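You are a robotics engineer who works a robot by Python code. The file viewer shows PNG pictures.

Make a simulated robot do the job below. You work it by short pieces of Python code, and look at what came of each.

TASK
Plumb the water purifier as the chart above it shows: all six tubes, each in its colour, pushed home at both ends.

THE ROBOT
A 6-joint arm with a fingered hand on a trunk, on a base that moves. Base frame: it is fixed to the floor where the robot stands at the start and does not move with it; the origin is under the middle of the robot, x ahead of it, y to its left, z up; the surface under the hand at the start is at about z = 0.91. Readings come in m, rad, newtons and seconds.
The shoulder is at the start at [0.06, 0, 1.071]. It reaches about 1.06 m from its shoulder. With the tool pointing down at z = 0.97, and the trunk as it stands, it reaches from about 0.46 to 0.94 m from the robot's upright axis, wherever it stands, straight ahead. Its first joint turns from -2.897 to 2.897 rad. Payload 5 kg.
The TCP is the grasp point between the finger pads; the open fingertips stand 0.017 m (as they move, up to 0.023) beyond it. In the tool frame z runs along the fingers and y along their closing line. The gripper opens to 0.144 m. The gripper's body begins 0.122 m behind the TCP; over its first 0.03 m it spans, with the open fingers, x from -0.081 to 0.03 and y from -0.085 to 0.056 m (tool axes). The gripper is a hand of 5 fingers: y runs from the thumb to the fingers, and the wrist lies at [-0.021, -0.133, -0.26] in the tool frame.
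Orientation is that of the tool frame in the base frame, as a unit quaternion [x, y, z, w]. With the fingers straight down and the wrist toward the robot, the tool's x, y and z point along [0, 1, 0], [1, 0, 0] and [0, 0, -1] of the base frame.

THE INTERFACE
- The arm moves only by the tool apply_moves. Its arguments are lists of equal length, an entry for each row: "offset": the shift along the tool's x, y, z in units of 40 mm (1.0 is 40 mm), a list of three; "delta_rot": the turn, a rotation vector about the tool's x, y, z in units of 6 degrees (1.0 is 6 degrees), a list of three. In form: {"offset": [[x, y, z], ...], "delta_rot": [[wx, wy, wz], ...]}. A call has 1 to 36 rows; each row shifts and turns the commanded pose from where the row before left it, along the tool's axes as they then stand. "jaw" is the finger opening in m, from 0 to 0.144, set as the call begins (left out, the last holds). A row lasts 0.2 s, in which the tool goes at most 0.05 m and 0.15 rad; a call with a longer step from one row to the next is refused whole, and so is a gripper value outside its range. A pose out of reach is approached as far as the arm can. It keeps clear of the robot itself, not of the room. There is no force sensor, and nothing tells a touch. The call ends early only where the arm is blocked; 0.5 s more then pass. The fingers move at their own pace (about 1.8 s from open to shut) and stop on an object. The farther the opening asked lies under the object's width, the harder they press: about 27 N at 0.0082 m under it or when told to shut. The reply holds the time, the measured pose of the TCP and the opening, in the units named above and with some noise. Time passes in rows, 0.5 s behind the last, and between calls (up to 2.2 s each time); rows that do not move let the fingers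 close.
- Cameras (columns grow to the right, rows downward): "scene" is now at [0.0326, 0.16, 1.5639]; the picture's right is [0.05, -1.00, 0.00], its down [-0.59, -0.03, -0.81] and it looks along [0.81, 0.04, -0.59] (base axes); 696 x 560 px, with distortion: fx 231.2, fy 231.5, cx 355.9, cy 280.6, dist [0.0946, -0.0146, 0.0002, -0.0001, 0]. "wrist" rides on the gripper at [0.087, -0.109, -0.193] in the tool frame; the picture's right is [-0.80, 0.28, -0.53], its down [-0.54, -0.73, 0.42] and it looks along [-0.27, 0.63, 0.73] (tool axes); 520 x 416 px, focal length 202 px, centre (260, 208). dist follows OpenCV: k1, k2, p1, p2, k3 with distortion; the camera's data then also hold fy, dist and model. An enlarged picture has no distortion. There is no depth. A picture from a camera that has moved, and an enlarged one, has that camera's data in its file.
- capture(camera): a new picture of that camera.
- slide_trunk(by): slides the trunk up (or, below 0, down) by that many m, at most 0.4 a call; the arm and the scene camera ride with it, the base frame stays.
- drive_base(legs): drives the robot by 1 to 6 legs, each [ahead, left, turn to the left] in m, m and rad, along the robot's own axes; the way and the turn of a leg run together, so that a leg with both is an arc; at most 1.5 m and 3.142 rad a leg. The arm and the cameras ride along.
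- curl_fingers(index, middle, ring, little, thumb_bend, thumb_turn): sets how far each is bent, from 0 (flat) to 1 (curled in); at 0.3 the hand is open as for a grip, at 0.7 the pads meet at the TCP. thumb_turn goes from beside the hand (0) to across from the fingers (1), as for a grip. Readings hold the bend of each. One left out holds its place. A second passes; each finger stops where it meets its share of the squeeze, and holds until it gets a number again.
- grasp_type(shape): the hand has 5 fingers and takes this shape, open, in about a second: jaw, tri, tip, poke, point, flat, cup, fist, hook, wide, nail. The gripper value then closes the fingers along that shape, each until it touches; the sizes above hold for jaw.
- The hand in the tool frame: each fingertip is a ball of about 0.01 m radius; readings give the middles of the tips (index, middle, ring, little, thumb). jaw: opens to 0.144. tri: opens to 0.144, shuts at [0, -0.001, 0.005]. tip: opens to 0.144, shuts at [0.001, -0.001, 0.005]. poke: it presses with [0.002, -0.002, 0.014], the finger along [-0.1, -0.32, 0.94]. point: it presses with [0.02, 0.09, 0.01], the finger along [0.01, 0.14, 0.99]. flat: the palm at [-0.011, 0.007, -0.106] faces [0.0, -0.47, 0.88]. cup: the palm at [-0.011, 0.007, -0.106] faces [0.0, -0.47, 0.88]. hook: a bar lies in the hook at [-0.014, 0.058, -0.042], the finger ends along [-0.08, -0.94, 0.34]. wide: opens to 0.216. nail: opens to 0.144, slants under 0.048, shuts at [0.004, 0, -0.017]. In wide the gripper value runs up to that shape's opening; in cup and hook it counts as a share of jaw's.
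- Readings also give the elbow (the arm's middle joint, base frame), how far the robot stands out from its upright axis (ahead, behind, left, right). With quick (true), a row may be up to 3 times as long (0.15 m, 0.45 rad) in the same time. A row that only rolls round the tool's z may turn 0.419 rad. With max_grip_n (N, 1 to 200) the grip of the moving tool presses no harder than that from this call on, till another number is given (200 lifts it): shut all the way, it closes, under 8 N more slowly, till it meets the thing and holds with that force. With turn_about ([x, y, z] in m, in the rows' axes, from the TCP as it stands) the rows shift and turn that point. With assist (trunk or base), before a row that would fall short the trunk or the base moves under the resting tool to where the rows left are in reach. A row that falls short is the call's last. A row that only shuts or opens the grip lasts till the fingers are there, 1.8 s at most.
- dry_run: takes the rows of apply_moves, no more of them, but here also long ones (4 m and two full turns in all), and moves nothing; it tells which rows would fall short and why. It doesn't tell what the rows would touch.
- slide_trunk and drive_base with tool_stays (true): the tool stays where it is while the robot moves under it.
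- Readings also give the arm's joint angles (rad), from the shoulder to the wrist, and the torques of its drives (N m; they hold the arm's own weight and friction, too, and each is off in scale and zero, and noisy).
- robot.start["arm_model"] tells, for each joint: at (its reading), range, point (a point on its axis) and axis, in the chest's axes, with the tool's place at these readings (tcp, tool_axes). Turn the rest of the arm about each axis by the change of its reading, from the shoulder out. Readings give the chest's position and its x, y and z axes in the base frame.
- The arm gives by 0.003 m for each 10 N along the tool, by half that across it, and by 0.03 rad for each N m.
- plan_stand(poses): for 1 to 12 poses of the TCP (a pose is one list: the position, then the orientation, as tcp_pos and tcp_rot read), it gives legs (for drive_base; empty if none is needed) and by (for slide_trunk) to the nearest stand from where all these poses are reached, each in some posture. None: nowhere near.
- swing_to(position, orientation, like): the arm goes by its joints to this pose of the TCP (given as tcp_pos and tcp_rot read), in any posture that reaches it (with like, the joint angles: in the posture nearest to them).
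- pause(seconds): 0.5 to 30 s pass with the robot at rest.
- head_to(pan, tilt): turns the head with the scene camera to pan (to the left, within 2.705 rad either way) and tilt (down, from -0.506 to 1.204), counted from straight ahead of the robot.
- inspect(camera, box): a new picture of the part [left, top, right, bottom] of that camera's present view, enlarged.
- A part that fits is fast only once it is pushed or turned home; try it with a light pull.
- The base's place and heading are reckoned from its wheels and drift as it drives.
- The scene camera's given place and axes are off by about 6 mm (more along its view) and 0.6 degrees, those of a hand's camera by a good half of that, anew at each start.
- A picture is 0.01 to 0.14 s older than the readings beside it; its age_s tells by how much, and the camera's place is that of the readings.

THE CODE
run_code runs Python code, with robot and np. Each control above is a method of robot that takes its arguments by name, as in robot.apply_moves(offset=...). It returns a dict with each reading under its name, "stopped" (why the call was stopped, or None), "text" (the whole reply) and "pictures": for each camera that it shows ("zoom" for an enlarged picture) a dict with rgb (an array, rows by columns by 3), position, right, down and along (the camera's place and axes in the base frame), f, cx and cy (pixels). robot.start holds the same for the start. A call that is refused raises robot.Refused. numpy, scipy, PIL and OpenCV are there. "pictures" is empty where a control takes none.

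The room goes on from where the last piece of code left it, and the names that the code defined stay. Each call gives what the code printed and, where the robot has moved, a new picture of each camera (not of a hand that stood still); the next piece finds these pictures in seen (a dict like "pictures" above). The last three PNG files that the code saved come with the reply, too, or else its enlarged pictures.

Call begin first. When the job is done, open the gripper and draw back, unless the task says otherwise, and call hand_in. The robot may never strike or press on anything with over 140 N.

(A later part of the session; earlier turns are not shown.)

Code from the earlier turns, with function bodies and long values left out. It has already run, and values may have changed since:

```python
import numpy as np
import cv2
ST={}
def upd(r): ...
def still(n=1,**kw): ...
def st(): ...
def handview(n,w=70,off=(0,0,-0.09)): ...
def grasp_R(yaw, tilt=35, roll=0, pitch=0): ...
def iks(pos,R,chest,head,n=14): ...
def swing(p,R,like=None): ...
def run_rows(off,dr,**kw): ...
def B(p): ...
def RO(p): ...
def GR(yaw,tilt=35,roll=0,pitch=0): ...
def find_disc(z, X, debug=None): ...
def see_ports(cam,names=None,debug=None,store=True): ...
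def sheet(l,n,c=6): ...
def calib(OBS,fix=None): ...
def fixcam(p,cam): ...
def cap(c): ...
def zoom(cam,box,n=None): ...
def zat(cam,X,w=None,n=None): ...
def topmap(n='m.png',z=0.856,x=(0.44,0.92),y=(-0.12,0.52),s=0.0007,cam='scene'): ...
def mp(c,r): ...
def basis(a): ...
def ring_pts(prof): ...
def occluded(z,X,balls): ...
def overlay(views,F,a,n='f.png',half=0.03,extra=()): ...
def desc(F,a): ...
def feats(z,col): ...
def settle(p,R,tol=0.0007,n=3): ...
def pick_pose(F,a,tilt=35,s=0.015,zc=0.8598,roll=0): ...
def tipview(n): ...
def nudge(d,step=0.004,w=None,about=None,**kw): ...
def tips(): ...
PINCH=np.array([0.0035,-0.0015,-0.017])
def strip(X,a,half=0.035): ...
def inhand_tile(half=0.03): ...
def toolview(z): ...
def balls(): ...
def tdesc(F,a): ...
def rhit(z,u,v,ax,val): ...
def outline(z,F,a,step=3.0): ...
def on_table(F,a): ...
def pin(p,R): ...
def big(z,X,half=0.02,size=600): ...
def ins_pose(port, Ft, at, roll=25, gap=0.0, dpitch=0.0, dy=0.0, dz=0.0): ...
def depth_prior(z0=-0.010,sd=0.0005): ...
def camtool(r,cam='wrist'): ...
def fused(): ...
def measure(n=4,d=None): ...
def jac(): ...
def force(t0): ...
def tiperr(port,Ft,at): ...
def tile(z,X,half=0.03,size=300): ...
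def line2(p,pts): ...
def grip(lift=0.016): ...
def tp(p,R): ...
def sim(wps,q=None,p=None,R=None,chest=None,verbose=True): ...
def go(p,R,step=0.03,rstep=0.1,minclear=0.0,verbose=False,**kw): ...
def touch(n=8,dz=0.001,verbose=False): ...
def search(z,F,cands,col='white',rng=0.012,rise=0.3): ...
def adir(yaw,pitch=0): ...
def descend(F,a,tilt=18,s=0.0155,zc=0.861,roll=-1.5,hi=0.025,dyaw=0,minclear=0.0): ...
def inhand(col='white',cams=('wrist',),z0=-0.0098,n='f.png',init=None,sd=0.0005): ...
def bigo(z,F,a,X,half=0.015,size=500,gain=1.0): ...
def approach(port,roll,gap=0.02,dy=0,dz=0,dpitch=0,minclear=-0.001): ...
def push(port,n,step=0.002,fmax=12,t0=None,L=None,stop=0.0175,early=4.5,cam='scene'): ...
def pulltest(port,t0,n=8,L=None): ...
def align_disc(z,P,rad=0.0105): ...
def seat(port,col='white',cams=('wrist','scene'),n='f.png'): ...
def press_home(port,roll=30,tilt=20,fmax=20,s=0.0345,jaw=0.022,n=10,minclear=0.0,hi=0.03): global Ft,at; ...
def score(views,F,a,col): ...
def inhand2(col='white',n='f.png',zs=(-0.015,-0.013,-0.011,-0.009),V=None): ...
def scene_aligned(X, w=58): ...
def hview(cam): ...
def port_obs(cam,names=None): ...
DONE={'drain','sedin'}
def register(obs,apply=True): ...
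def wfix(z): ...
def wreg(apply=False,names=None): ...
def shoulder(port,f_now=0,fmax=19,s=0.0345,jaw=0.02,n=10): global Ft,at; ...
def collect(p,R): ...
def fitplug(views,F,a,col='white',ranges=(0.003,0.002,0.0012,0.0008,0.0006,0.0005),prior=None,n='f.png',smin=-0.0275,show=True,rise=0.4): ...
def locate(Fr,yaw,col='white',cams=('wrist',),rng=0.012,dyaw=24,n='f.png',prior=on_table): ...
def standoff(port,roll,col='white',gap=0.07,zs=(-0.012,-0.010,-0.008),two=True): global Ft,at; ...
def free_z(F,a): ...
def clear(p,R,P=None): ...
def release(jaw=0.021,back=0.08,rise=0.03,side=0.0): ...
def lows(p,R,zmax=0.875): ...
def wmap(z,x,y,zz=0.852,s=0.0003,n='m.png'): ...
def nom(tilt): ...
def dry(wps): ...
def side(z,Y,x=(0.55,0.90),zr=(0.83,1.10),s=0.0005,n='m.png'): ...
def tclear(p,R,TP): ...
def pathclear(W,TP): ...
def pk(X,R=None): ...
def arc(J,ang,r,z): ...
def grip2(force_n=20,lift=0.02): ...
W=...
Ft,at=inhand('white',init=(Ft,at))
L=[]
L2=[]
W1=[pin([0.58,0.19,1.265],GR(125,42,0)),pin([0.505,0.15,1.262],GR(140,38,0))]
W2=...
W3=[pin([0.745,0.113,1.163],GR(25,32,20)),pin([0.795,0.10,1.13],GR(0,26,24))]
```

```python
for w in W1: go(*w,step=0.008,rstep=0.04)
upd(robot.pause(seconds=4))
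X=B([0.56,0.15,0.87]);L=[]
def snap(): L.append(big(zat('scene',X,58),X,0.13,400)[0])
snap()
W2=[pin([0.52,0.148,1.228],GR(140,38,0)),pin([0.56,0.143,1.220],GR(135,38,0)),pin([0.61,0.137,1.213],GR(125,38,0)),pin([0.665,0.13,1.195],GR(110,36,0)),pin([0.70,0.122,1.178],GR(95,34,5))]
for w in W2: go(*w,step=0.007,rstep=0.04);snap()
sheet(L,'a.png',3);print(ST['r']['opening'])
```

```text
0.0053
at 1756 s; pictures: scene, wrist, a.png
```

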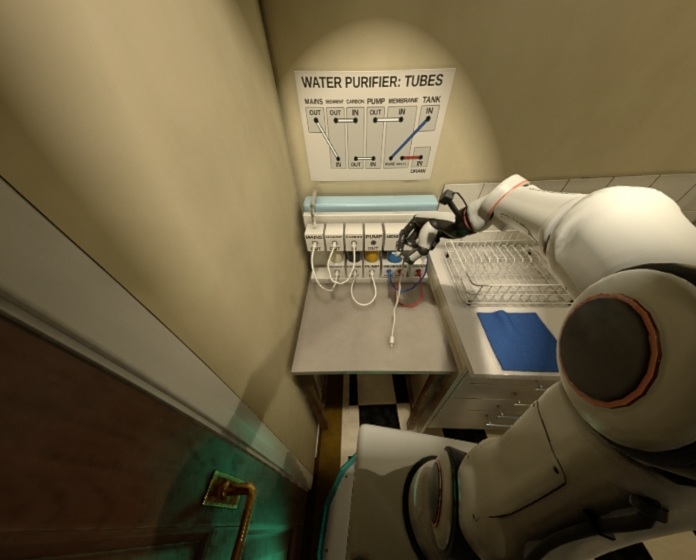

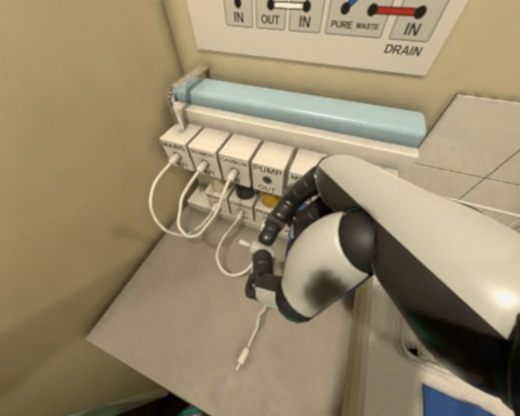

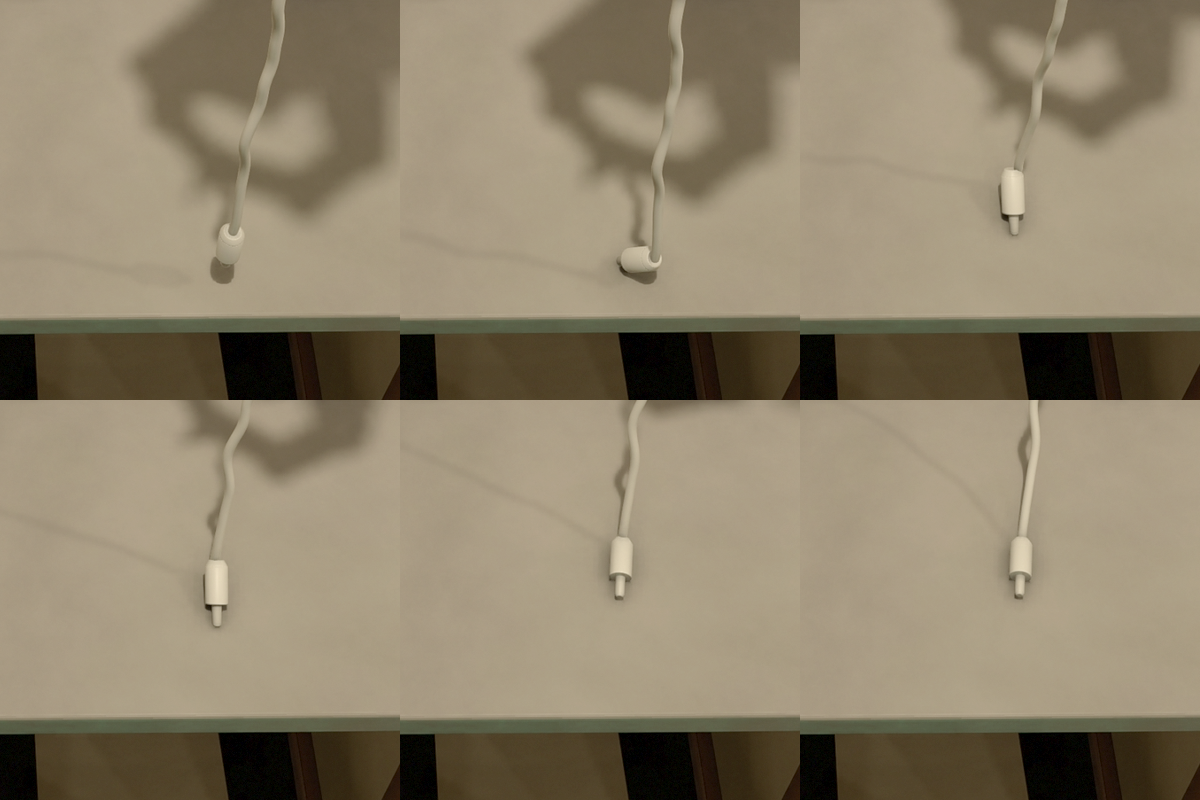

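```python
W3=[pin([0.72,0.118,1.176],GR(60,32,12)),pin([0.75,0.112,1.166],GR(25,30,20)),pin([0.795,0.10,1.137],GR(0,24,24)),pin([0.825,0.094,1.105],GR(0,20,25))]
ok,_=sim(W3)
for w in W3: go(*w,step=0.01,rstep=0.05)
measure(4);V=[hview('wrist'),hview('scene')]
Ft,at=inhand2('white',V=V,zs=(-0.012,-0.010,-0.008))
sheet(bigo(V[0],Ft,at,Ft,0.03,gain=1.2)+bigo(V[1],Ft,at,Ft,0.03,gain=1.2),'a.png',2)
z=zat('scene',B([0.72,0.12,0.95]),70,'b.png')
```

```text
q [ 0.   -0.13  0.    2.01  0.18  0.77  0.19] err 0.000 dq 0.19 min|q6| 0.77 margin 0.55 [(0.139, 'blocks', 'iPIP'), (0.151, 'tank', 'lPIP')]
q [-0.17 -0.06  0.    1.93 -0.44  0.88  1.31] err 0.000 dq 0.18 min|q6| 0.75 margin 0.55 [(0.123, 'blocks', 'iDIP'), (0.136, 'tank', 'iPIP')]
q [-0.23  0.16  0.    1.71 -0.66  1.15  1.72] err 0.000 dq 0.10 min|q6| 0.92 margin 0.67 [(0.087, 'blocks', 'itip'), (0.095, 'tank', 'iDIP')]
q [-0.2   0.3   0.    1.59 -0.61  1.17  1.62] err 0.000 dq 0.07 min|q6| 1.16 margin 0.91 [(0.055, 'blocks', 'itip'), (0.055, 'tank', 'iPIP')]
scene shift px [[-0.2, 0.9], [-0.1, 1.0], [-0.2, 0.8]]
[2.64 2.22] tool F [ 0.0166 -0.0013 -0.005 ] a [0.9545 0.0096 0.2982] tilt 17.4 side 0.5 pivot [ 0.004  -0.0014 -0.009 ]
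[2.63 2.22] tool F [ 0.0166 -0.0013 -0.005 ] a [0.9536 0.0111 0.3008] tilt 17.5 side 0.6 pivot [ 0.004  -0.0014 -0.009 ]
[2.64 2.18] tool F [ 0.0166 -0.0012 -0.0049] a [0.9544 0.0086 0.2983] tilt 17.4 side 0.5 pivot [ 0.004  -0.0013 -0.0088]
open 0.0053 [ 0.0045  0.0121 -0.0159] [ 0.0043 -0.0158 -0.0183]
at 1770 s; pictures: scene, wrist, f.png, a.png, b.png
```

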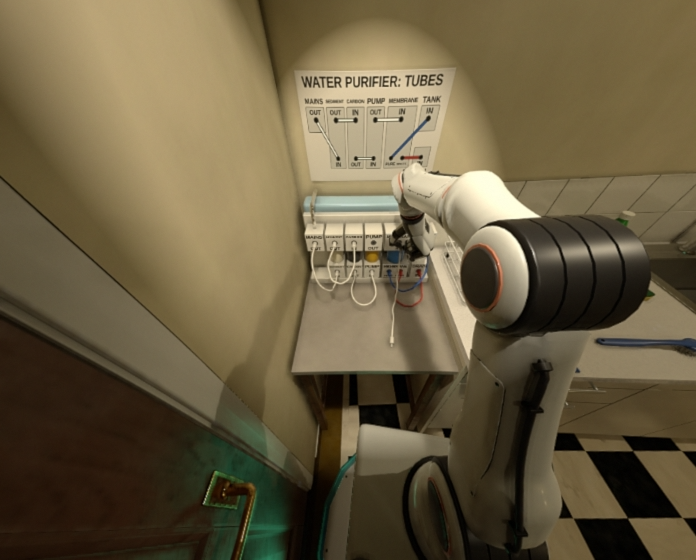

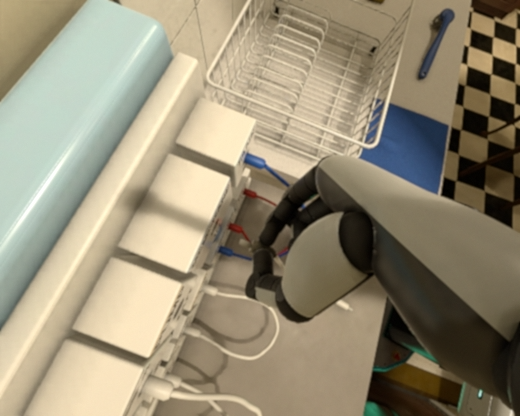

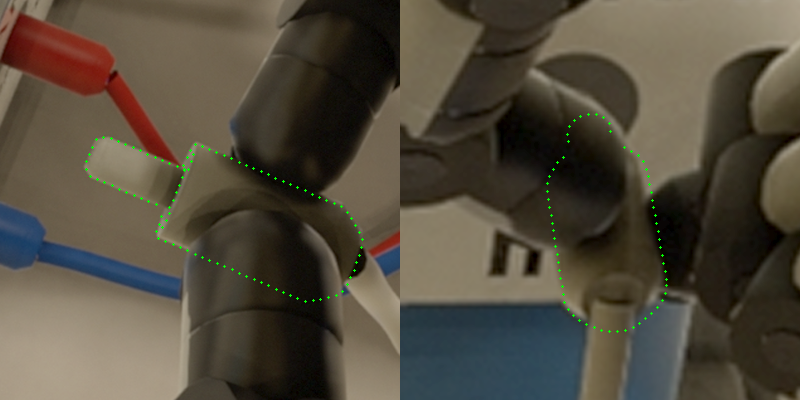

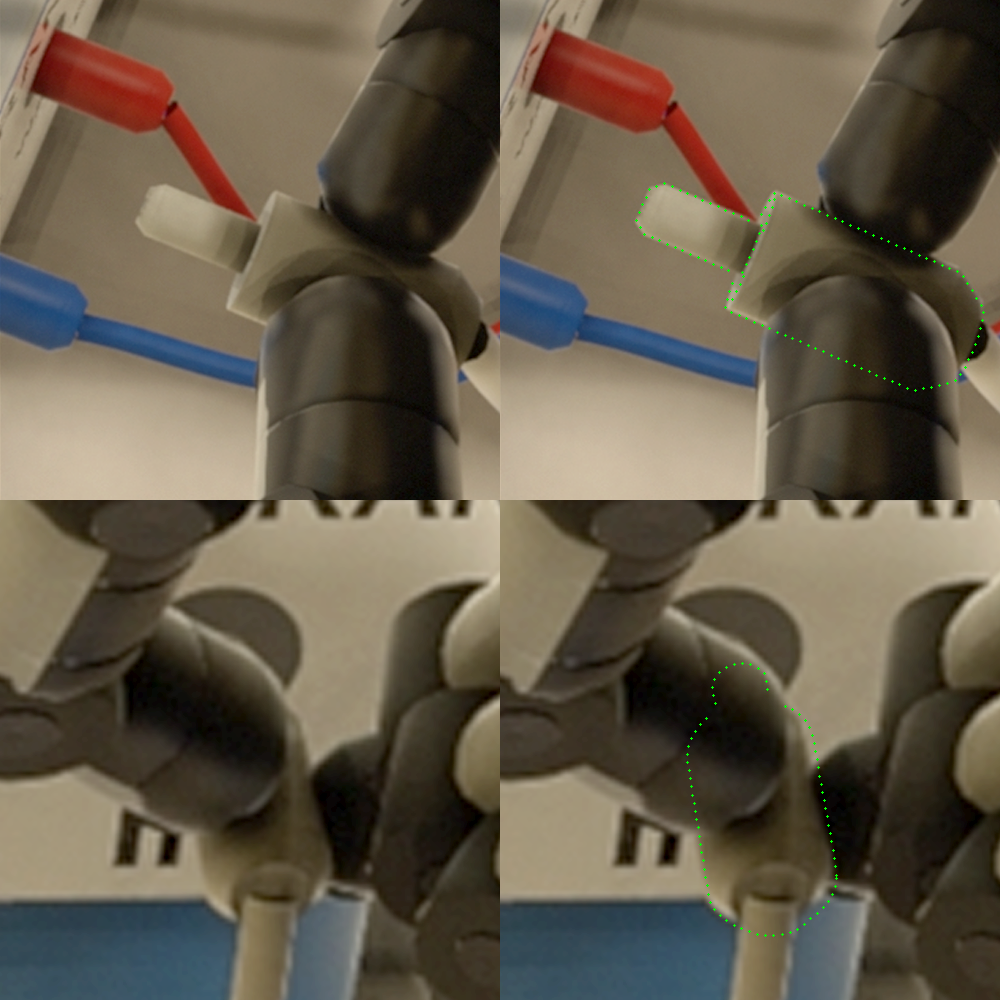

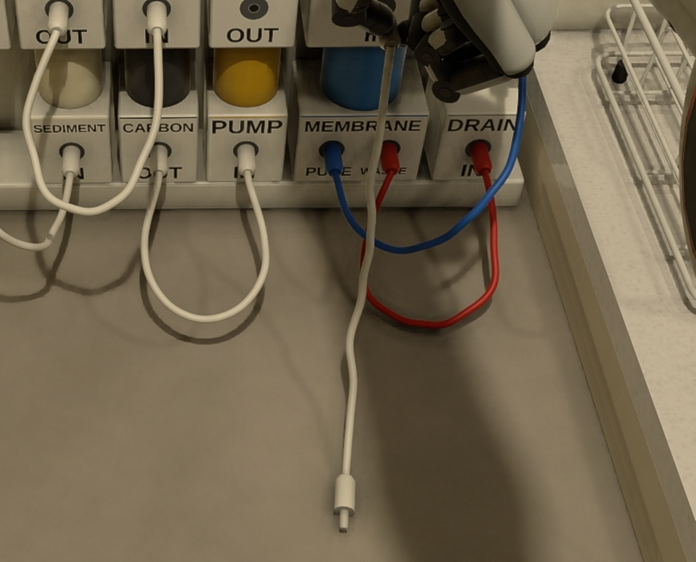

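```python
Ft,at=inhand('white',z0=-0.0098,sd=0.0003,init=(Ft,at))
standoff('membin',20,'white',gap=0.028)
```

```text
tool F [ 0.0169 -0.0017 -0.0058] a [ 0.9558 -0.0016  0.2941] tilt 17.1 side -0.1 pivot [ 0.004  -0.0016 -0.0098] open 0.0053 [ 0.0045  0.0121 -0.0159] [ 0.0043 -0.0158 -0.0183]
q [-0.22  0.42  0.    1.49 -0.72  1.23  1.62] err 0.000 dq 0.06 min|q6| 1.20 margin 1.02 [(0.03, 'tank', 'iPIP'), (0.032, 'blocks', 'itip')]
scene shift px [[-0.3, 0.8], [-0.3, 0.9], [-0.3, 0.8], [-0.3, 0.8]]
tool F [ 0.017  -0.0017 -0.0058] a [0.9549 0.     0.2968] tilt 17.3 side 0.0 pivot [ 0.004  -0.0017 -0.0098] open 0.0053 [ 0.0045  0.0121 -0.0159] [ 0.0043 -0.0158 -0.0183]
[2.15 2.67] tool F [ 0.017  -0.0017 -0.0058] a [ 0.9528 -0.0065  0.3035] tilt 17.7 side -0.4 pivot [ 0.004  -0.0016 -0.0099]
[2.14 2.66] tool F [ 0.017  -0.0017 -0.0058] a [ 0.9536 -0.0077  0.3009] tilt 17.5 side -0.4 pivot [ 0.004  -0.0016 -0.0099]
[2.12 2.67] tool F [ 0.017  -0.0017 -0.0058] a [ 0.9538 -0.0087  0.3002] tilt 17.5 side -0.5 pivot [ 0.004  -0.0016 -0.0099]
open 0.0053 [ 0.0045  0.0121 -0.0159] [ 0.0043 -0.0158 -0.0183]
(array([-0.0141,  0.0014,  0.0004]), array([ 0.3746, -0.4762])) wrist only (array([-0.0141,  0.0014,  0.0004]), array([-0.1191, -0.2261]))
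q [-0.22  0.49  0.    1.38 -0.73  1.26  1.6 ] err 0.000 dq 0.11 min|q6| 1.26 margin 1.19 [(0.004, 'blocks', 'itip'), (0.025, 'tank', 'iPIP')]
at 1775 s; pictures: scene, wrist, g.png, f.png, a.png
```

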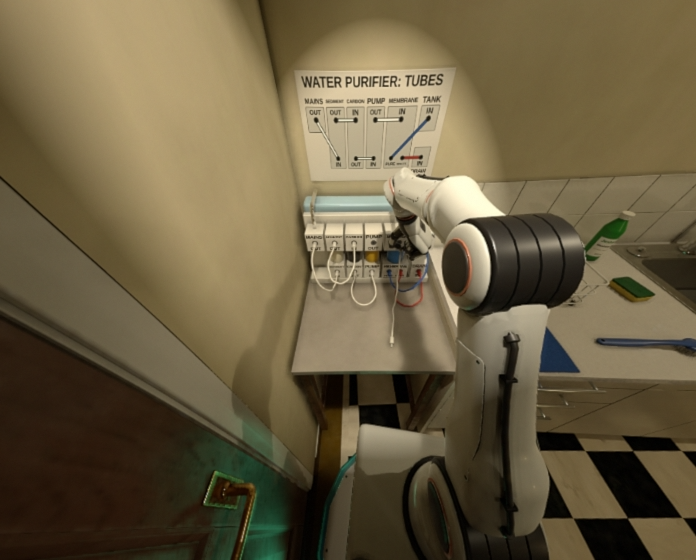

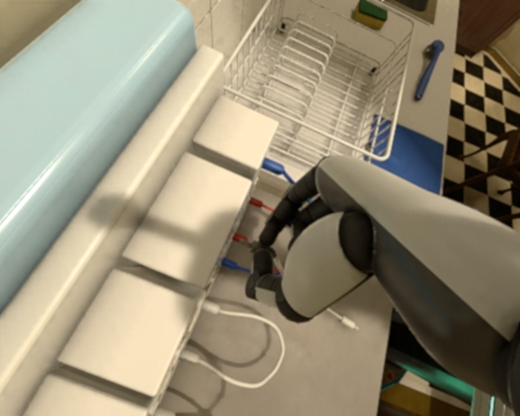

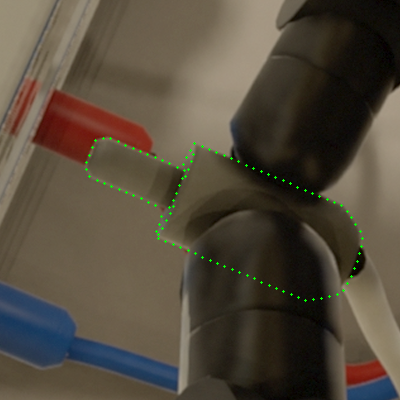

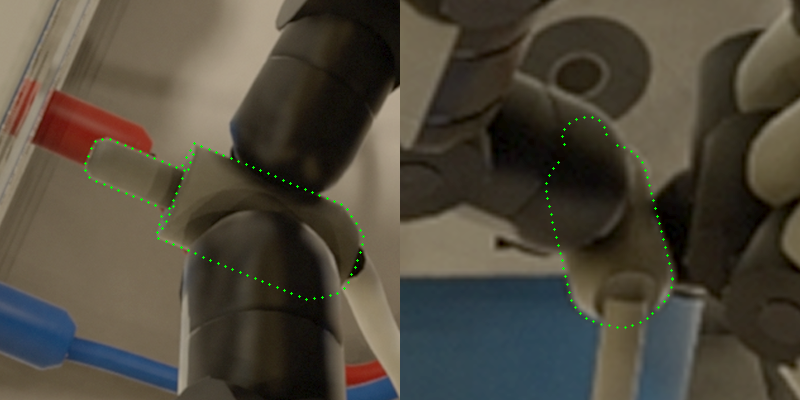

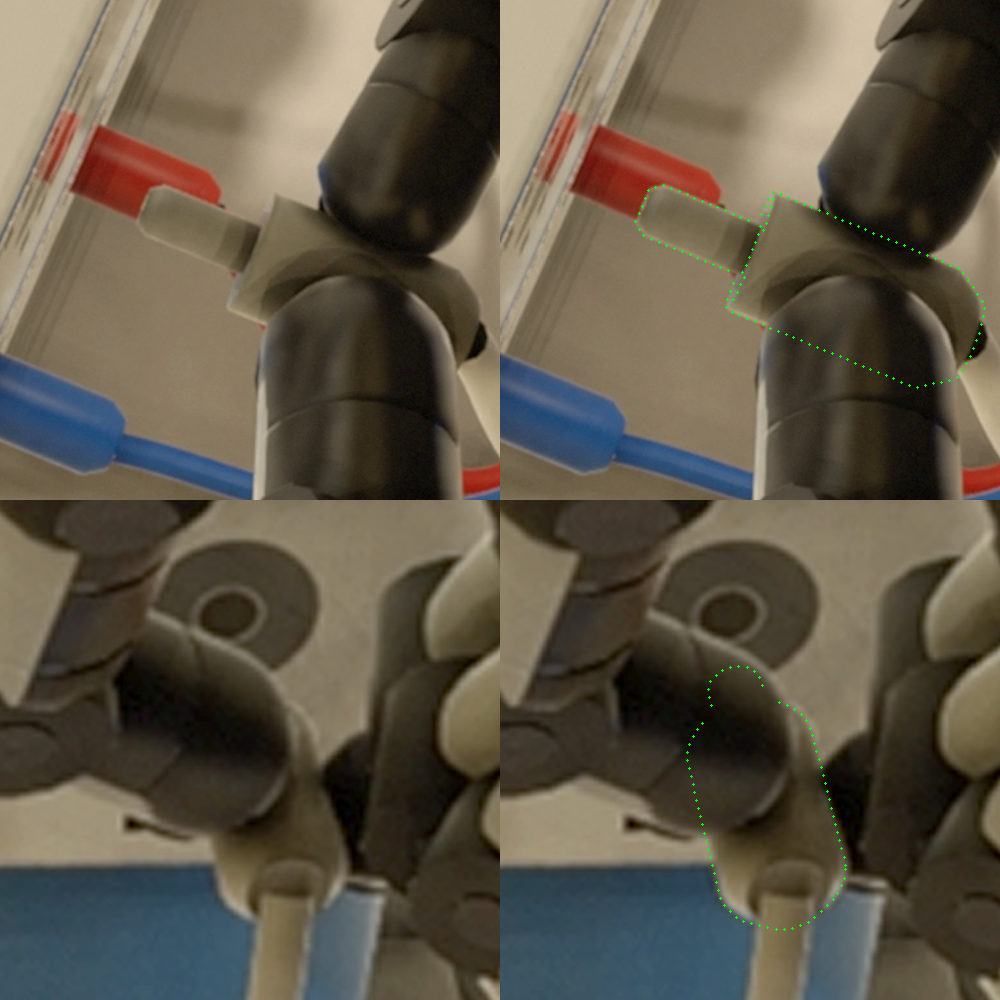

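```python
t0=approach('membin',20,dpitch=-1)
L=[];e,f=push('membin',11,t0=t0,fmax=13,stop=0.0145,L=L,cam='wrist');sheet(L,'a.png',5)
```

```text
before [-5.5 -0.4 -0.7] [0.4 1.2]
0 tip mm [-1.7 -1.3 -0.5] F [-0.1 -0.   0.4] 0.0053 [ 0.0045  0.0121 -0.0159] [ 0.0043 -0.0158 -0.0183]
1 tip mm [ 0.3 -1.5  1.9] F [ 0.4 -0.8  1. ] 0.0053 [ 0.0045  0.0121 -0.0159] [ 0.0043 -0.0158 -0.0183]
2 tip mm [ 3.5 -0.1  1. ] F [ 1.7 -1.8  0.3] 0.005 [ 0.0048  0.0113 -0.0161] [ 0.0036 -0.0149 -0.018 ]
3 tip mm [ 4.1 -0.6  1.3] F [ 3.2 -1.5  1.2] 0.005 [ 0.0048  0.0113 -0.0161] [ 0.0036 -0.0149 -0.018 ]
4 tip mm [ 6.8 -0.2  2. ] F [ 2.4 -1.5  1.2] 0.005 [ 0.0048  0.0113 -0.0161] [ 0.0036 -0.0149 -0.018 ]
5 tip mm [ 7.7 -0.7  1.8] F [ 4.2 -1.7  1.5] 0.005 [ 0.0048  0.0113 -0.0161] [ 0.0036 -0.0149 -0.018 ]
6 tip mm [10.1 -1.   2. ] F [ 5.8 -1.7  2.1] 0.0051 [ 0.0048  0.0113 -0.0161] [ 0.0036 -0.0149 -0.018 ]
7 tip mm [ 9.8 -0.9  2. ] F [ 7.6 -1.7  2.3] 0.0052 [ 0.0048  0.0113 -0.0161] [ 0.0017 -0.0164 -0.0184]
8 tip mm [11.1 -1.2  1.9] F [ 9.  -2.   2.3] 0.0052 [ 0.0048  0.0113 -0.0161] [ 0.0017 -0.0164 -0.0184]
9 tip mm [12.8 -1.2  1.3] F [10.9 -2.   2.5] 0.0052 [ 0.0048  0.0113 -0.0161] [ 0.0011 -0.0161 -0.0182]
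10 tip mm [15.3 -0.4  0.9] F [ 8.8 -3.4  2.2] 0.0052 [ 0.0048  0.0113 -0.0161] [ 0.0021 -0.0158 -0.0183]
at 1792 s; pictures: scene, wrist, a.png
```

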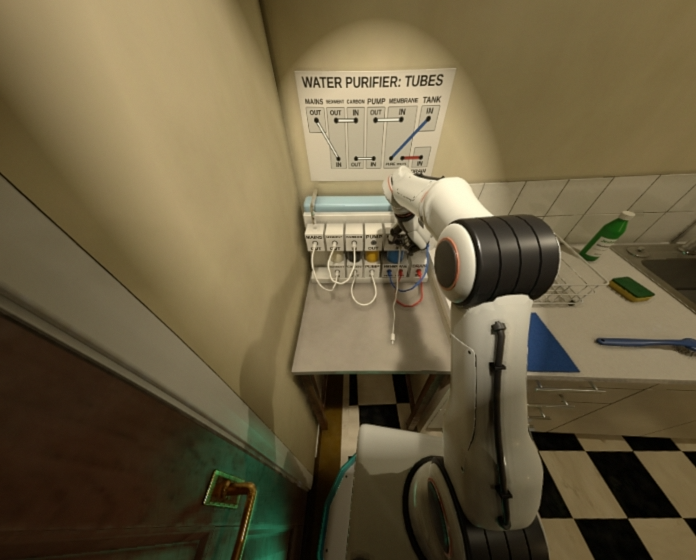

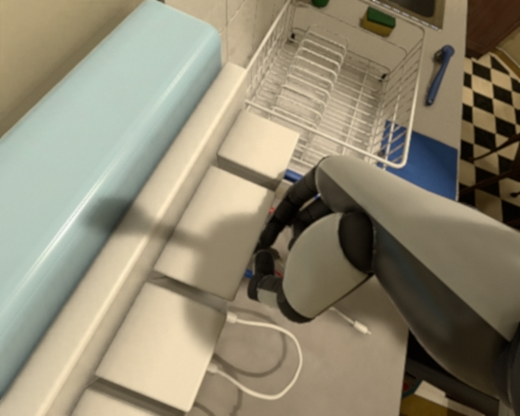

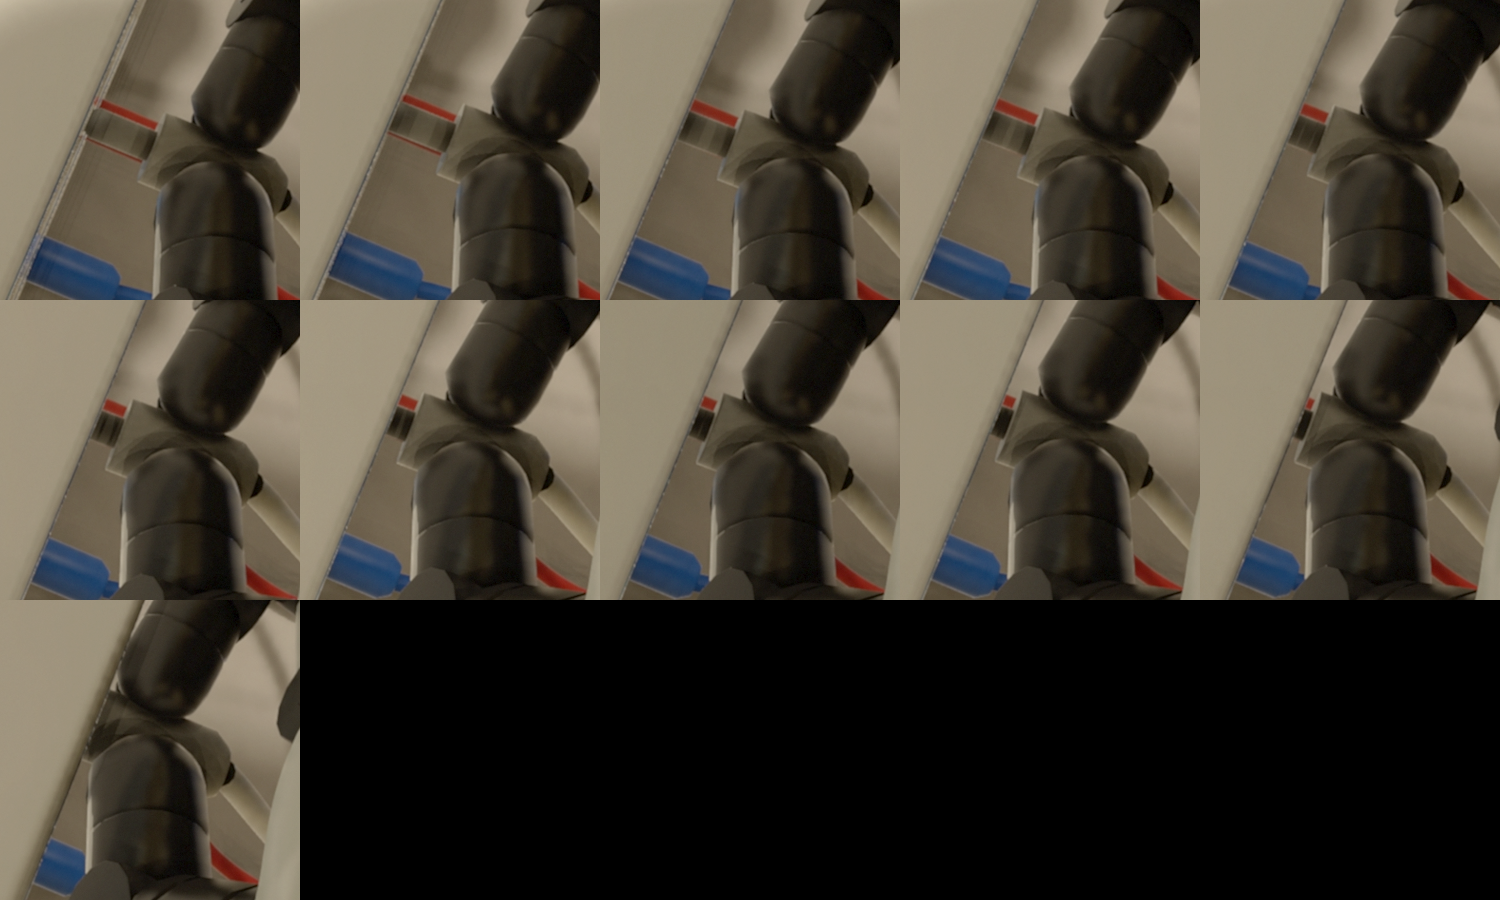

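```python
shoulder('membin',f[0],jaw=0.019)
release(jaw=0.021,back=0.05,rise=0.04)
go(*pin([0.76,0.02,1.15],GR(25,30,38)),verbose=True);measure(2)
print(seat('membin','white',n='g.png'))
DONE.add('membin')
go(*pin([0.66,0.02,1.16],GR(70,35,15)),verbose=True);topmap()
F,a=locate([0.60,0.135,0.8565],175,'white',cams=('wrist','scene'),prior=free_z,rng=0.02)
```

```text
open 0.0195 [ 0.0042  0.0199 -0.0157] [ 0.0029 -0.0209 -0.0181]
shut 0.0001 [ 0.005   0.0088 -0.0151] [ 0.003  -0.0137 -0.0184] [2.2 0.4 0.2]
0 tip mm [11.3  0.7 -0.1] F [4.2 0.5 1.1] 0.0002 [ 0.0052  0.0085 -0.0145] [ 0.0021 -0.013  -0.0182]
1 tip mm [11.6  0.5 -0.4] F [ 7.7 -0.6  1.9] 0.0002 [ 0.0052  0.0085 -0.0145] [ 0.0026 -0.0121 -0.0178]
2 tip mm [12.3  0.9 -0.2] F [ 8.1 -0.2  2.2] 0.0002 [ 0.0052  0.0085 -0.0145] [ 0.0026 -0.0121 -0.0178]
3 tip mm [14.2 -0.1  1. ] F [10.3  0.5  3. ] 0.0002 [ 0.0052  0.0085 -0.0145] [ 0.0026 -0.0121 -0.0178]
4 tip mm [14.4 -0.2  0.9] F [12.6  0.9  2.2] 0.0002 [ 0.0052  0.0085 -0.0145] [ 0.0026 -0.0121 -0.0178]
5 tip mm [14.7 -0.6  1.9] F [13.8  1.4  3.6] 0.0002 [ 0.0046  0.009  -0.0155] [ 0.0008 -0.0121 -0.0179]
6 tip mm [15.2 -1.4  0.9] F [16.4  1.3  3. ] 0.0002 [ 0.0046  0.009  -0.0155] [-0.0002 -0.0124 -0.0179]
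7 tip mm [15.5 -1.3  0.9] F [17.7  2.   2.8] 0.0002 [ 0.0046  0.009  -0.0155] [-0.0002 -0.0124 -0.0179]
8 tip mm [17.  -1.9  0.6] F [20.   2.1  2.5] 0.0002 [ 0.0046  0.009  -0.0155] [-0.0014 -0.0131 -0.0183]
unloaded [6.2 3.  2. ]
released 0.0224 [ 0.0039  0.0203 -0.0167] [ 0.0023 -0.0224 -0.0189]
q [ 0.17  0.12  0.    1.75 -0.01  1.11  0.72] err 0.000 dq 0.21 min|q6| 1.08 margin 0.81 [(0.086, 'tank', 'iDIP'), (0.096, 'blocks', 'iDIP')]
membin gap mm {'wrist': np.float64(0.5), 'scene': np.float64(0.5)}
[np.float64(0.5), np.float64(0.5)]
q [ 0.35 -0.09  0.    2.03  0.4   1.09 -0.51] err 0.000 dq 0.14 min|q6| 1.03 margin 0.54 [(0.097, 'tank', 'iDIP'), (0.11, 'rack', 'lPIP')]
F [0.5997 0.136  0.8574] yaw 171.9 pitch 1.3 score 2.43
at 1823 s; pictures: scene, wrist, g.png, m.png, f.png
```

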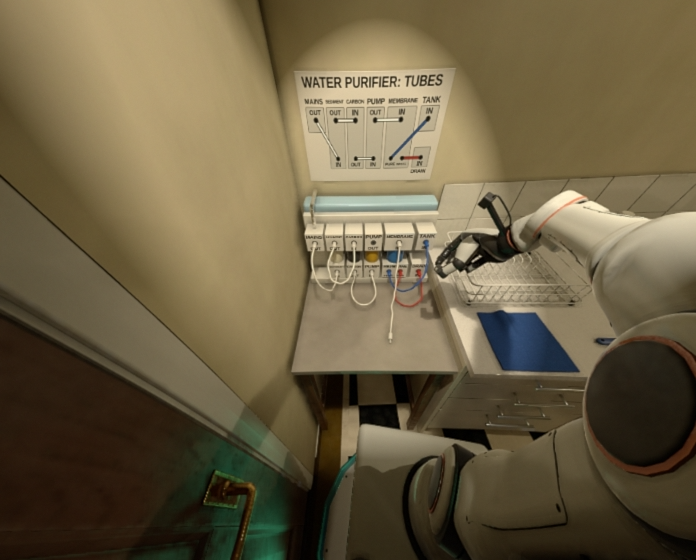

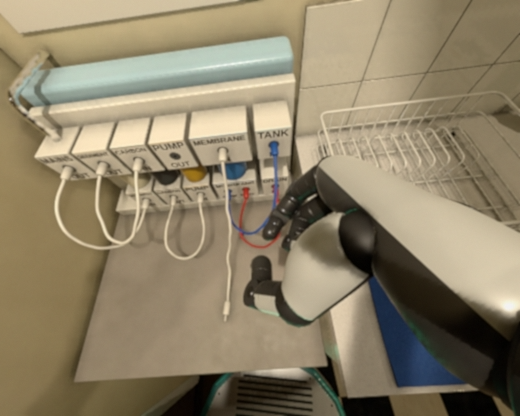

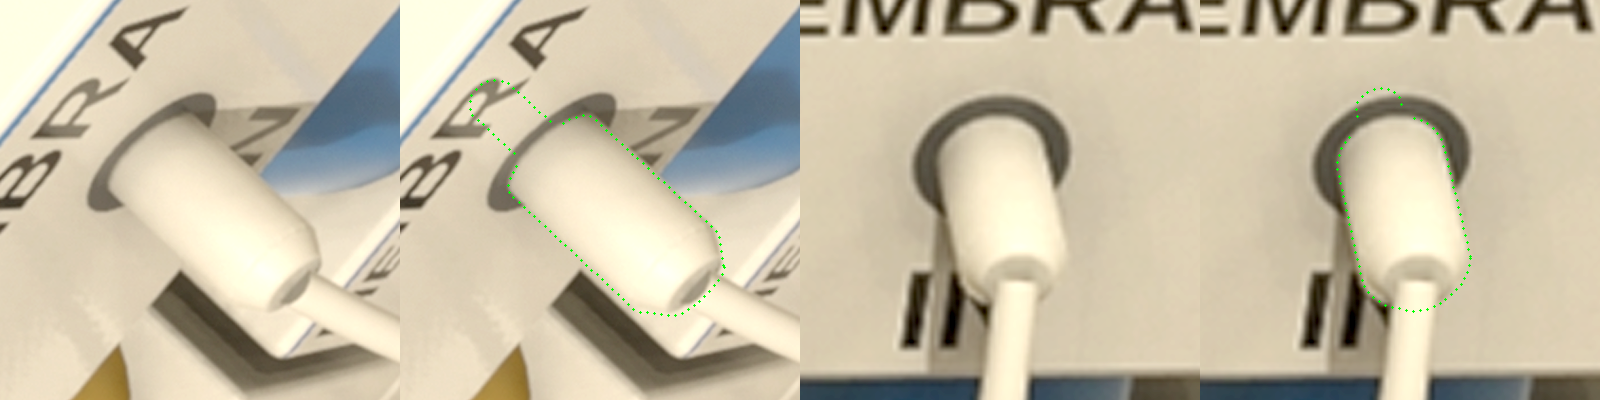

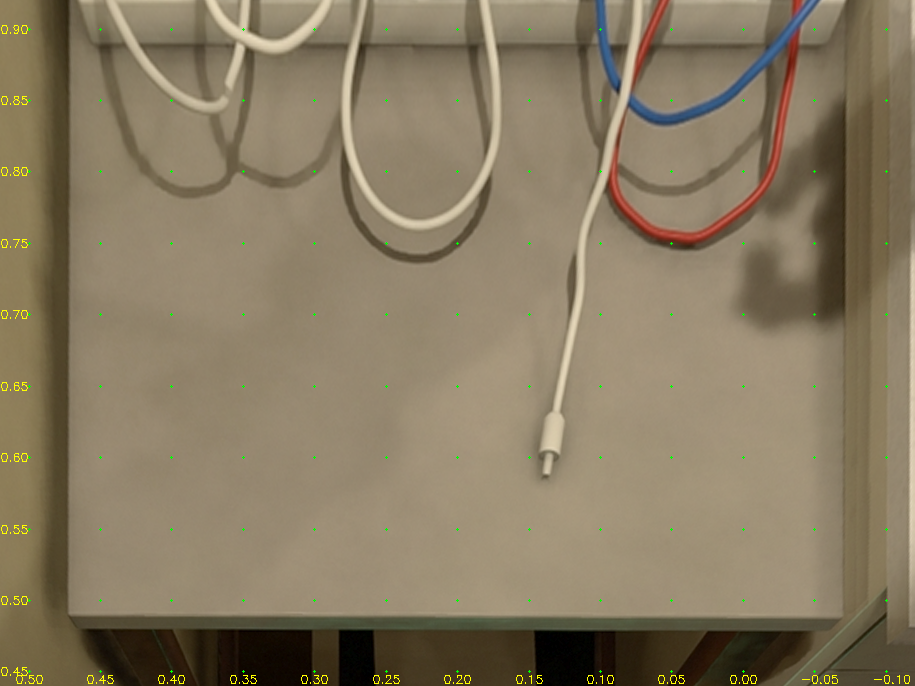

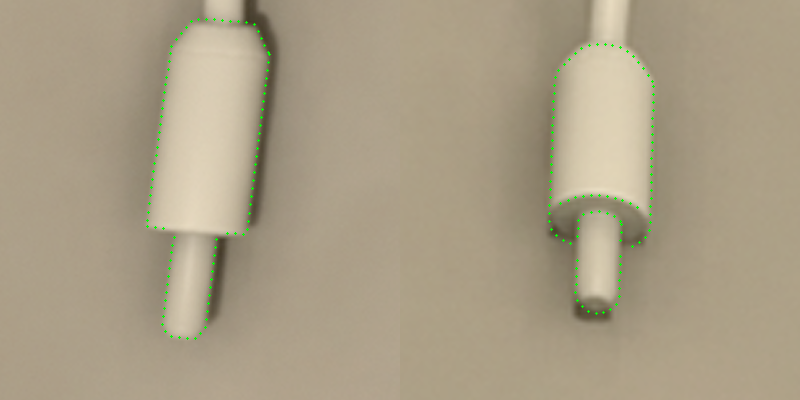

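```python
TP=np.array([[0.628,0.132,0.857],[0.68,0.125,0.895],[0.74,0.115,0.945],[0.80,0.104,1.005],[0.865,0.093,1.075]])
TP=np.vstack([np.linspace(TP[i],TP[i+1],10,endpoint=False) for i in range(4)])
R=GR(178,18,-1.5)
W=[pin([0.61,0.11,1.06],GR(125,25,0)),pin([0.585,0.135,0.99],GR(170,18,0)),pin([0.605,0.137,0.905],R)]
Wg=[pin([0.615,0.135,0.862],R)]
W2=[pin([0.615,0.14,0.95],GR(172,20,0)),pin([0.63,0.17,1.02],GR(130,24,0)),pin([0.67,0.19,1.06],GR(85,27,10)),pin([0.72,0.191,1.08],GR(40,25,22)),pin([0.775,0.191,1.08],GR(0,22,25))]
sim(W+Wg+W2);pathclear(W+Wg,TP);dry(W+Wg)
```

```text
q [ 0.23  0.09  0.    2.1   0.53  1.29 -1.68] err 0.000 dq 0.12 min|q6| 1.10 margin 0.47 [(0.115, 'rack', 'lPIP'), (0.151, 'tank', 'lMCP')]
q [ 0.06  0.34  0.    1.93  0.22  1.53 -2.27] err 0.000 dq 0.09 min|q6| 1.33 margin 0.49 [(0.131, 'table', 'itip'), (0.14, 'membin', 'lMCP')]
q [ 0.03  0.58  0.    1.82  0.24  1.47 -2.42] err 0.000 dq 0.08 min|q6| 1.47 margin 0.58 [(0.045, 'table', 'tIP'), (0.096, 'rack', 'j6')]
q [ 0.03  0.68  0.    1.78  0.27  1.41 -2.44] err 0.000 dq 0.05 min|q6| 1.41 margin 0.57 [(0.002, 'table', 'tIP'), (0.076, 'rack', 'j6')]
q [ 0.04  0.51  0.    1.8   0.22  1.52 -2.28] err 0.000 dq 0.06 min|q6| 1.45 margin 0.62 [(0.031, 'table', 'tIP'), (0.088, 'rack', 'j6')]
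q [ 0.08  0.19  0.    2.09  0.63  1.16 -1.69] err 0.000 dq 0.08 min|q6| 1.16 margin 0.48 [(0.099, 'table', 'tIP'), (0.119, 'membin', 'lMCP')]
q [-0.08 -0.03  0.    2.19  0.55  0.65 -0.48] err 0.000 dq 0.19 min|q6| 0.65 margin 0.37 [(0.117, 'membin', 'lMCP'), (0.149, 'blocks', 'lMCP')]
q [-0.27  0.01  0.    2.04 -0.29  0.74  1.1 ] err 0.000 dq 0.20 min|q6| 0.58 margin 0.38 [(0.107, 'membin', 'iPIP'), (0.129, 'blocks', 'iPIP')]
q [-0.4   0.21  0.    1.78 -0.68  1.1   1.93] err 0.000 dq 0.16 min|q6| 0.77 margin 0.55 [(0.086, 'carbin', 'tIP'), (0.088, 'membin', 'iPIP')]
  tube (0.125, 'lPIP')
  tube (0.092, 'lPIP')
  tube (0.021, 'lDIP')
  tube (0.001, 'lDIP')
24 every row is in reach
fingertips at the last pose, as now bent (base frame): [[0.586, 0.243, 0.861], [0.62, 0.22, 0.904], [0.646, 0.217, 0.908], [0.664, 0.217, 0.912], [0.592, 0.201, 0.862]]
at 1823 s; pictures: scene, wrist
```

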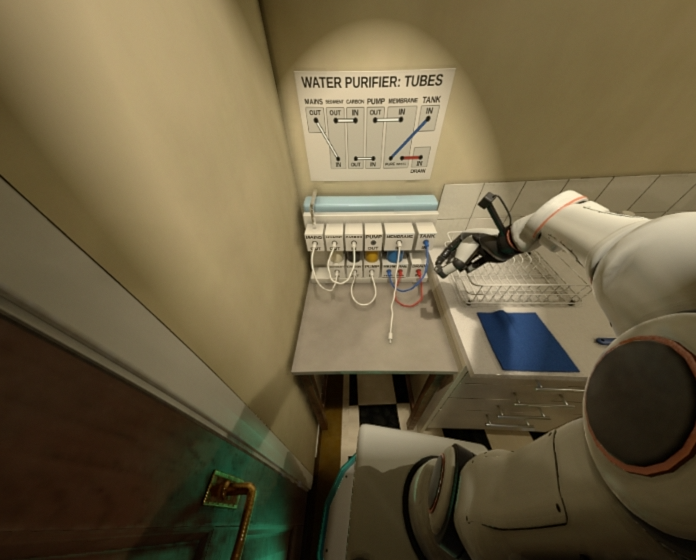

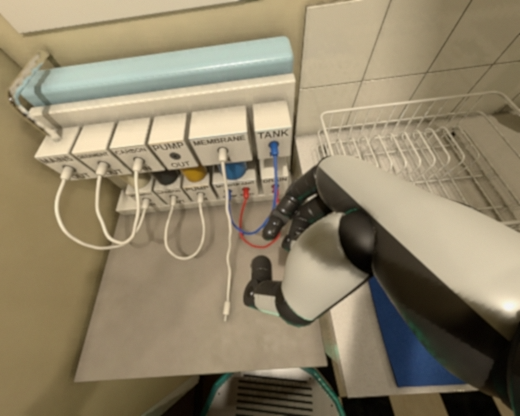

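```python
still(1,jaw=0.032)
for w in W: go(*w,step=0.02)
measure(2,[0,0,0.0015])
go(*pin([0.6155,0.134,0.874],R),step=0.008);measure(2,[0,0,0.0015])
V=[wfix(zat('wrist',F)),zat('scene',F)]
sheet(bigo(V[0],F,a,F-0.01*a,0.035)+bigo(V[1],F,a,F-0.01*a,0.035),'a.png',2);print(RO(ST['p']+ST['R']@PINCH))
```

```text
[0.6141 0.1345 0.8737]
at 1836 s; pictures: scene, wrist, a.png
```

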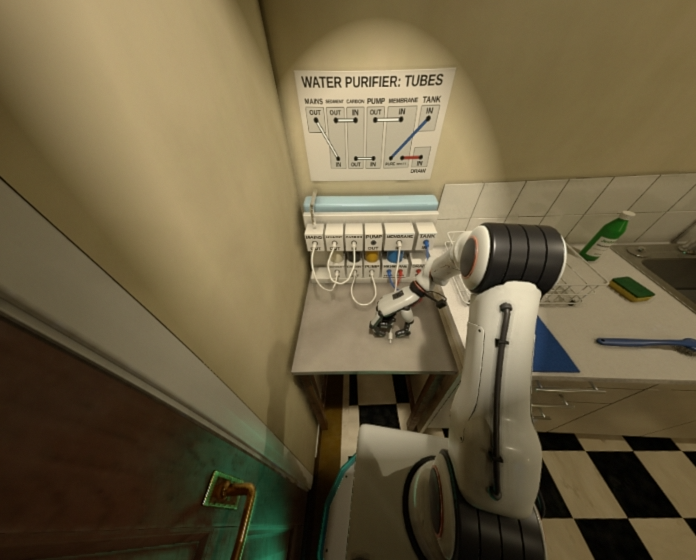

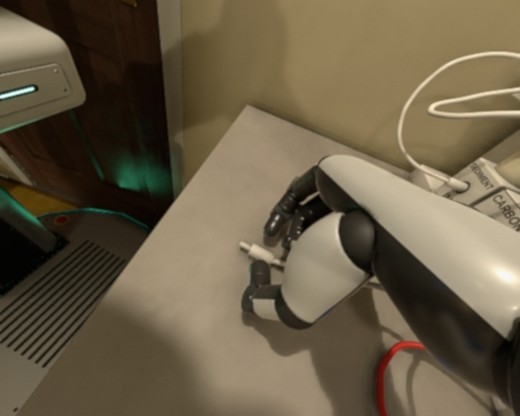

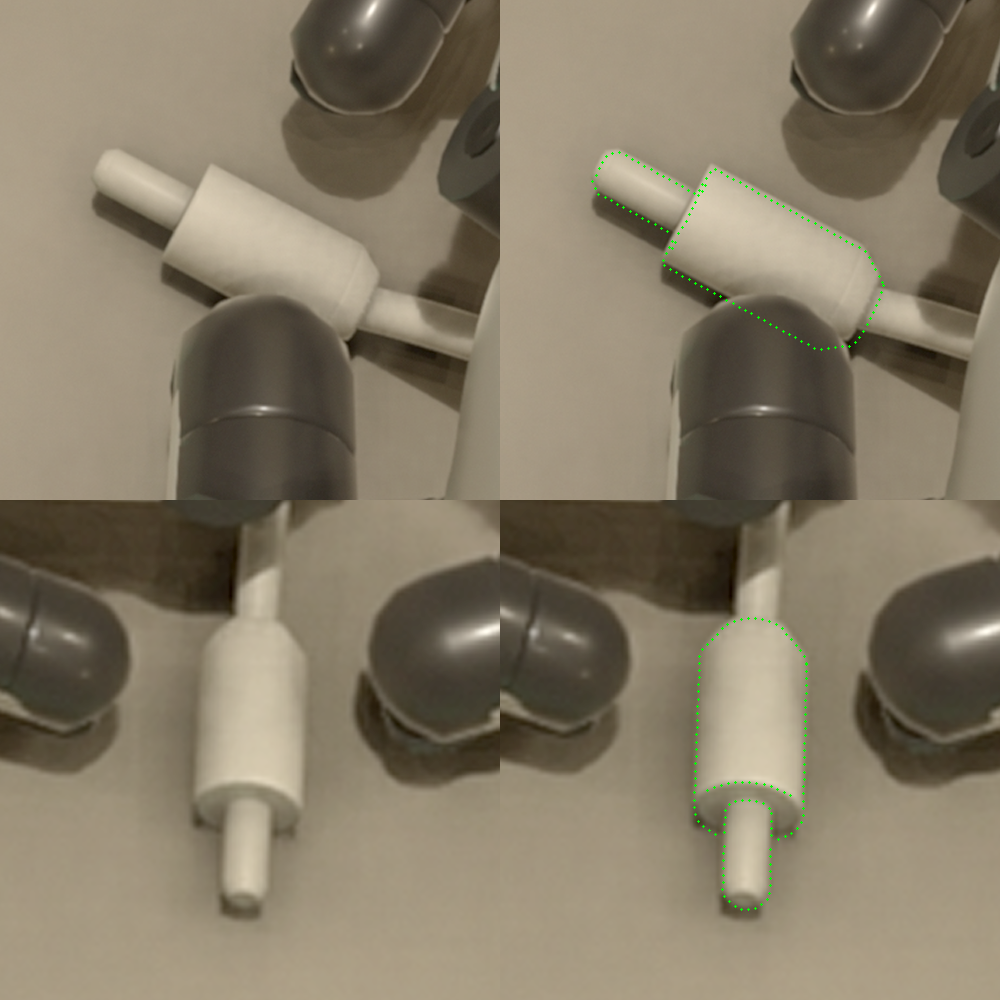

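```python
nudge(B([0.001,0,-0.007]),step=0.003);still(3,jaw=0.024);touch(8)
ok=grip2(20,0.025);print(ok)
if ok: Ft,at=inhand('white',z0=-0.0105,sd=0.001)
```

```text
touch 5 [0.6155 0.1338 0.8612] [-0.7  1.3 -5.3] 0.0005
shut 0.0092 [ 0.0051  0.0127 -0.0159] [ 0.0037 -0.018  -0.0185]
firm 0.0083 [ 0.0055  0.0125 -0.0157] [ 0.0027 -0.0183 -0.0184]
lifted 0.0074 [ 0.0055  0.0125 -0.0157] [ 0.0027 -0.0183 -0.0184]
True
tool F [ 0.0159 -0.     -0.0056] a [0.9219 0.0836 0.3782] tilt 22.3 side 4.8 pivot [ 0.004  -0.0011 -0.0104] open 0.0074 [ 0.0055  0.0125 -0.0157] [ 0.0027 -0.0183 -0.0184]
at 1849 s; pictures: scene, wrist, a.png, f.png
```

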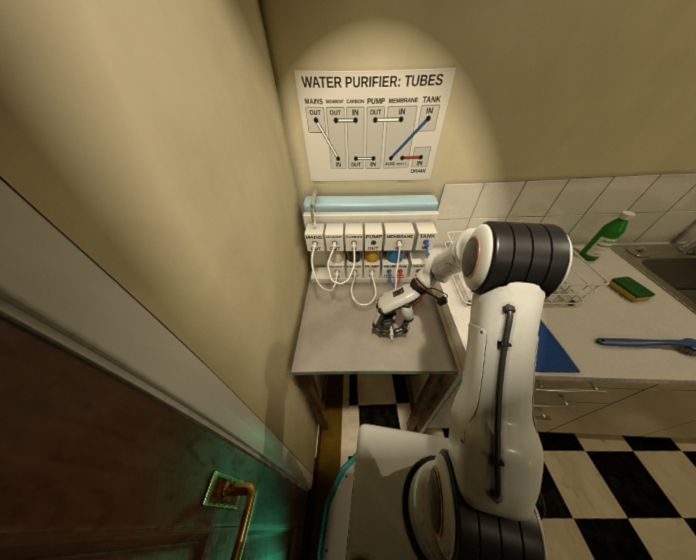

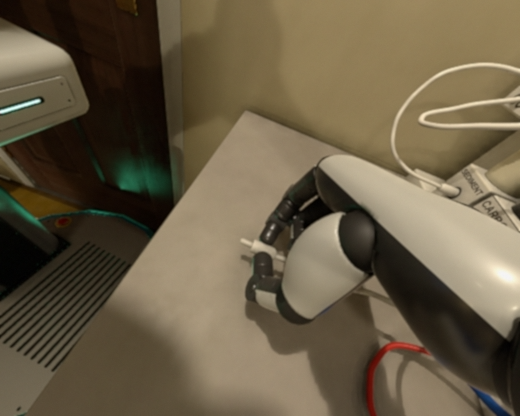

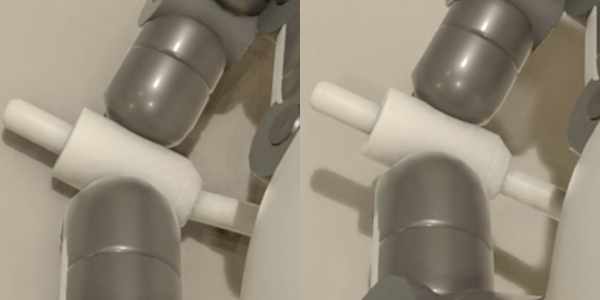

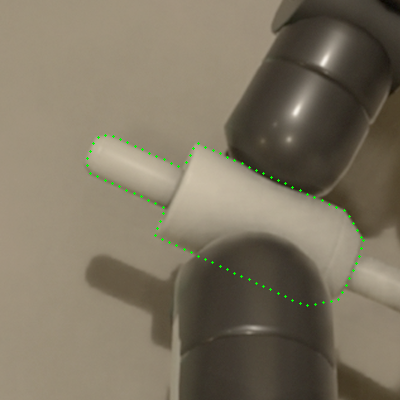

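```python
dry(W2)
for w in W2: go(*w,step=0.012,rstep=0.06);print(ST['r']['opening'],*tips())
measure(2)
Ft,at=inhand('white',z0=-0.0100,sd=0.0006)
z=zat('scene',B([0.78,0.15,1.02]),60,'b.png')
for roll in (15,22,30,38): print(roll,clear(*ins_pose('pumpout',Ft,at,roll,gap=0.0))[:3])
```

```text
36 every row is in reach
fingertips at the last pose, as now bent (base frame): [[0.742, 0.288, 1.075], [0.703, 0.273, 1.132], [0.677, 0.272, 1.133], [0.658, 0.27, 1.135], [0.736, 0.314, 1.088]]
0.0074 [ 0.0055  0.0125 -0.0157] [ 0.0027 -0.0183 -0.0184]
0.0054 [ 0.0046  0.011  -0.0162] [ 0.004  -0.0161 -0.0184]
0.0029 [ 0.005   0.011  -0.0151] [ 0.0034 -0.0162 -0.017 ]
0.0028 [ 0.005   0.011  -0.0151] [ 0.0043 -0.0166 -0.0172]
0.0028 [ 0.005   0.011  -0.0151] [ 0.0043 -0.0166 -0.0172]
tool F [ 0.0171 -0.0033 -0.0072] a [ 0.9802 -0.0257  0.1961] tilt 11.3 side -1.5 pivot [ 0.004  -0.003  -0.0098] open 0.0028 [ 0.005   0.011  -0.0151] [ 0.0043 -0.0166 -0.0172]
15 [(0.003, 'blocks', 'itip'), (0.023, 'carbin', 'tIP'), (0.024, 'membin', 'iPIP')]
22 [(0.003, 'blocks', 'itip'), (0.019, 'membin', 'iPIP'), (0.028, 'carbin', 'tIP')]
30 [(0.003, 'blocks', 'itip'), (0.016, 'membin', 'iPIP'), (0.033, 'carbin', 'tIP')]
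38 [(0.003, 'blocks', 'itip'), (0.016, 'membin', 'iPIP'), (0.039, 'carbin', 'tIP')]
at 1866 s; pictures: scene, wrist, f.png, b.png
```

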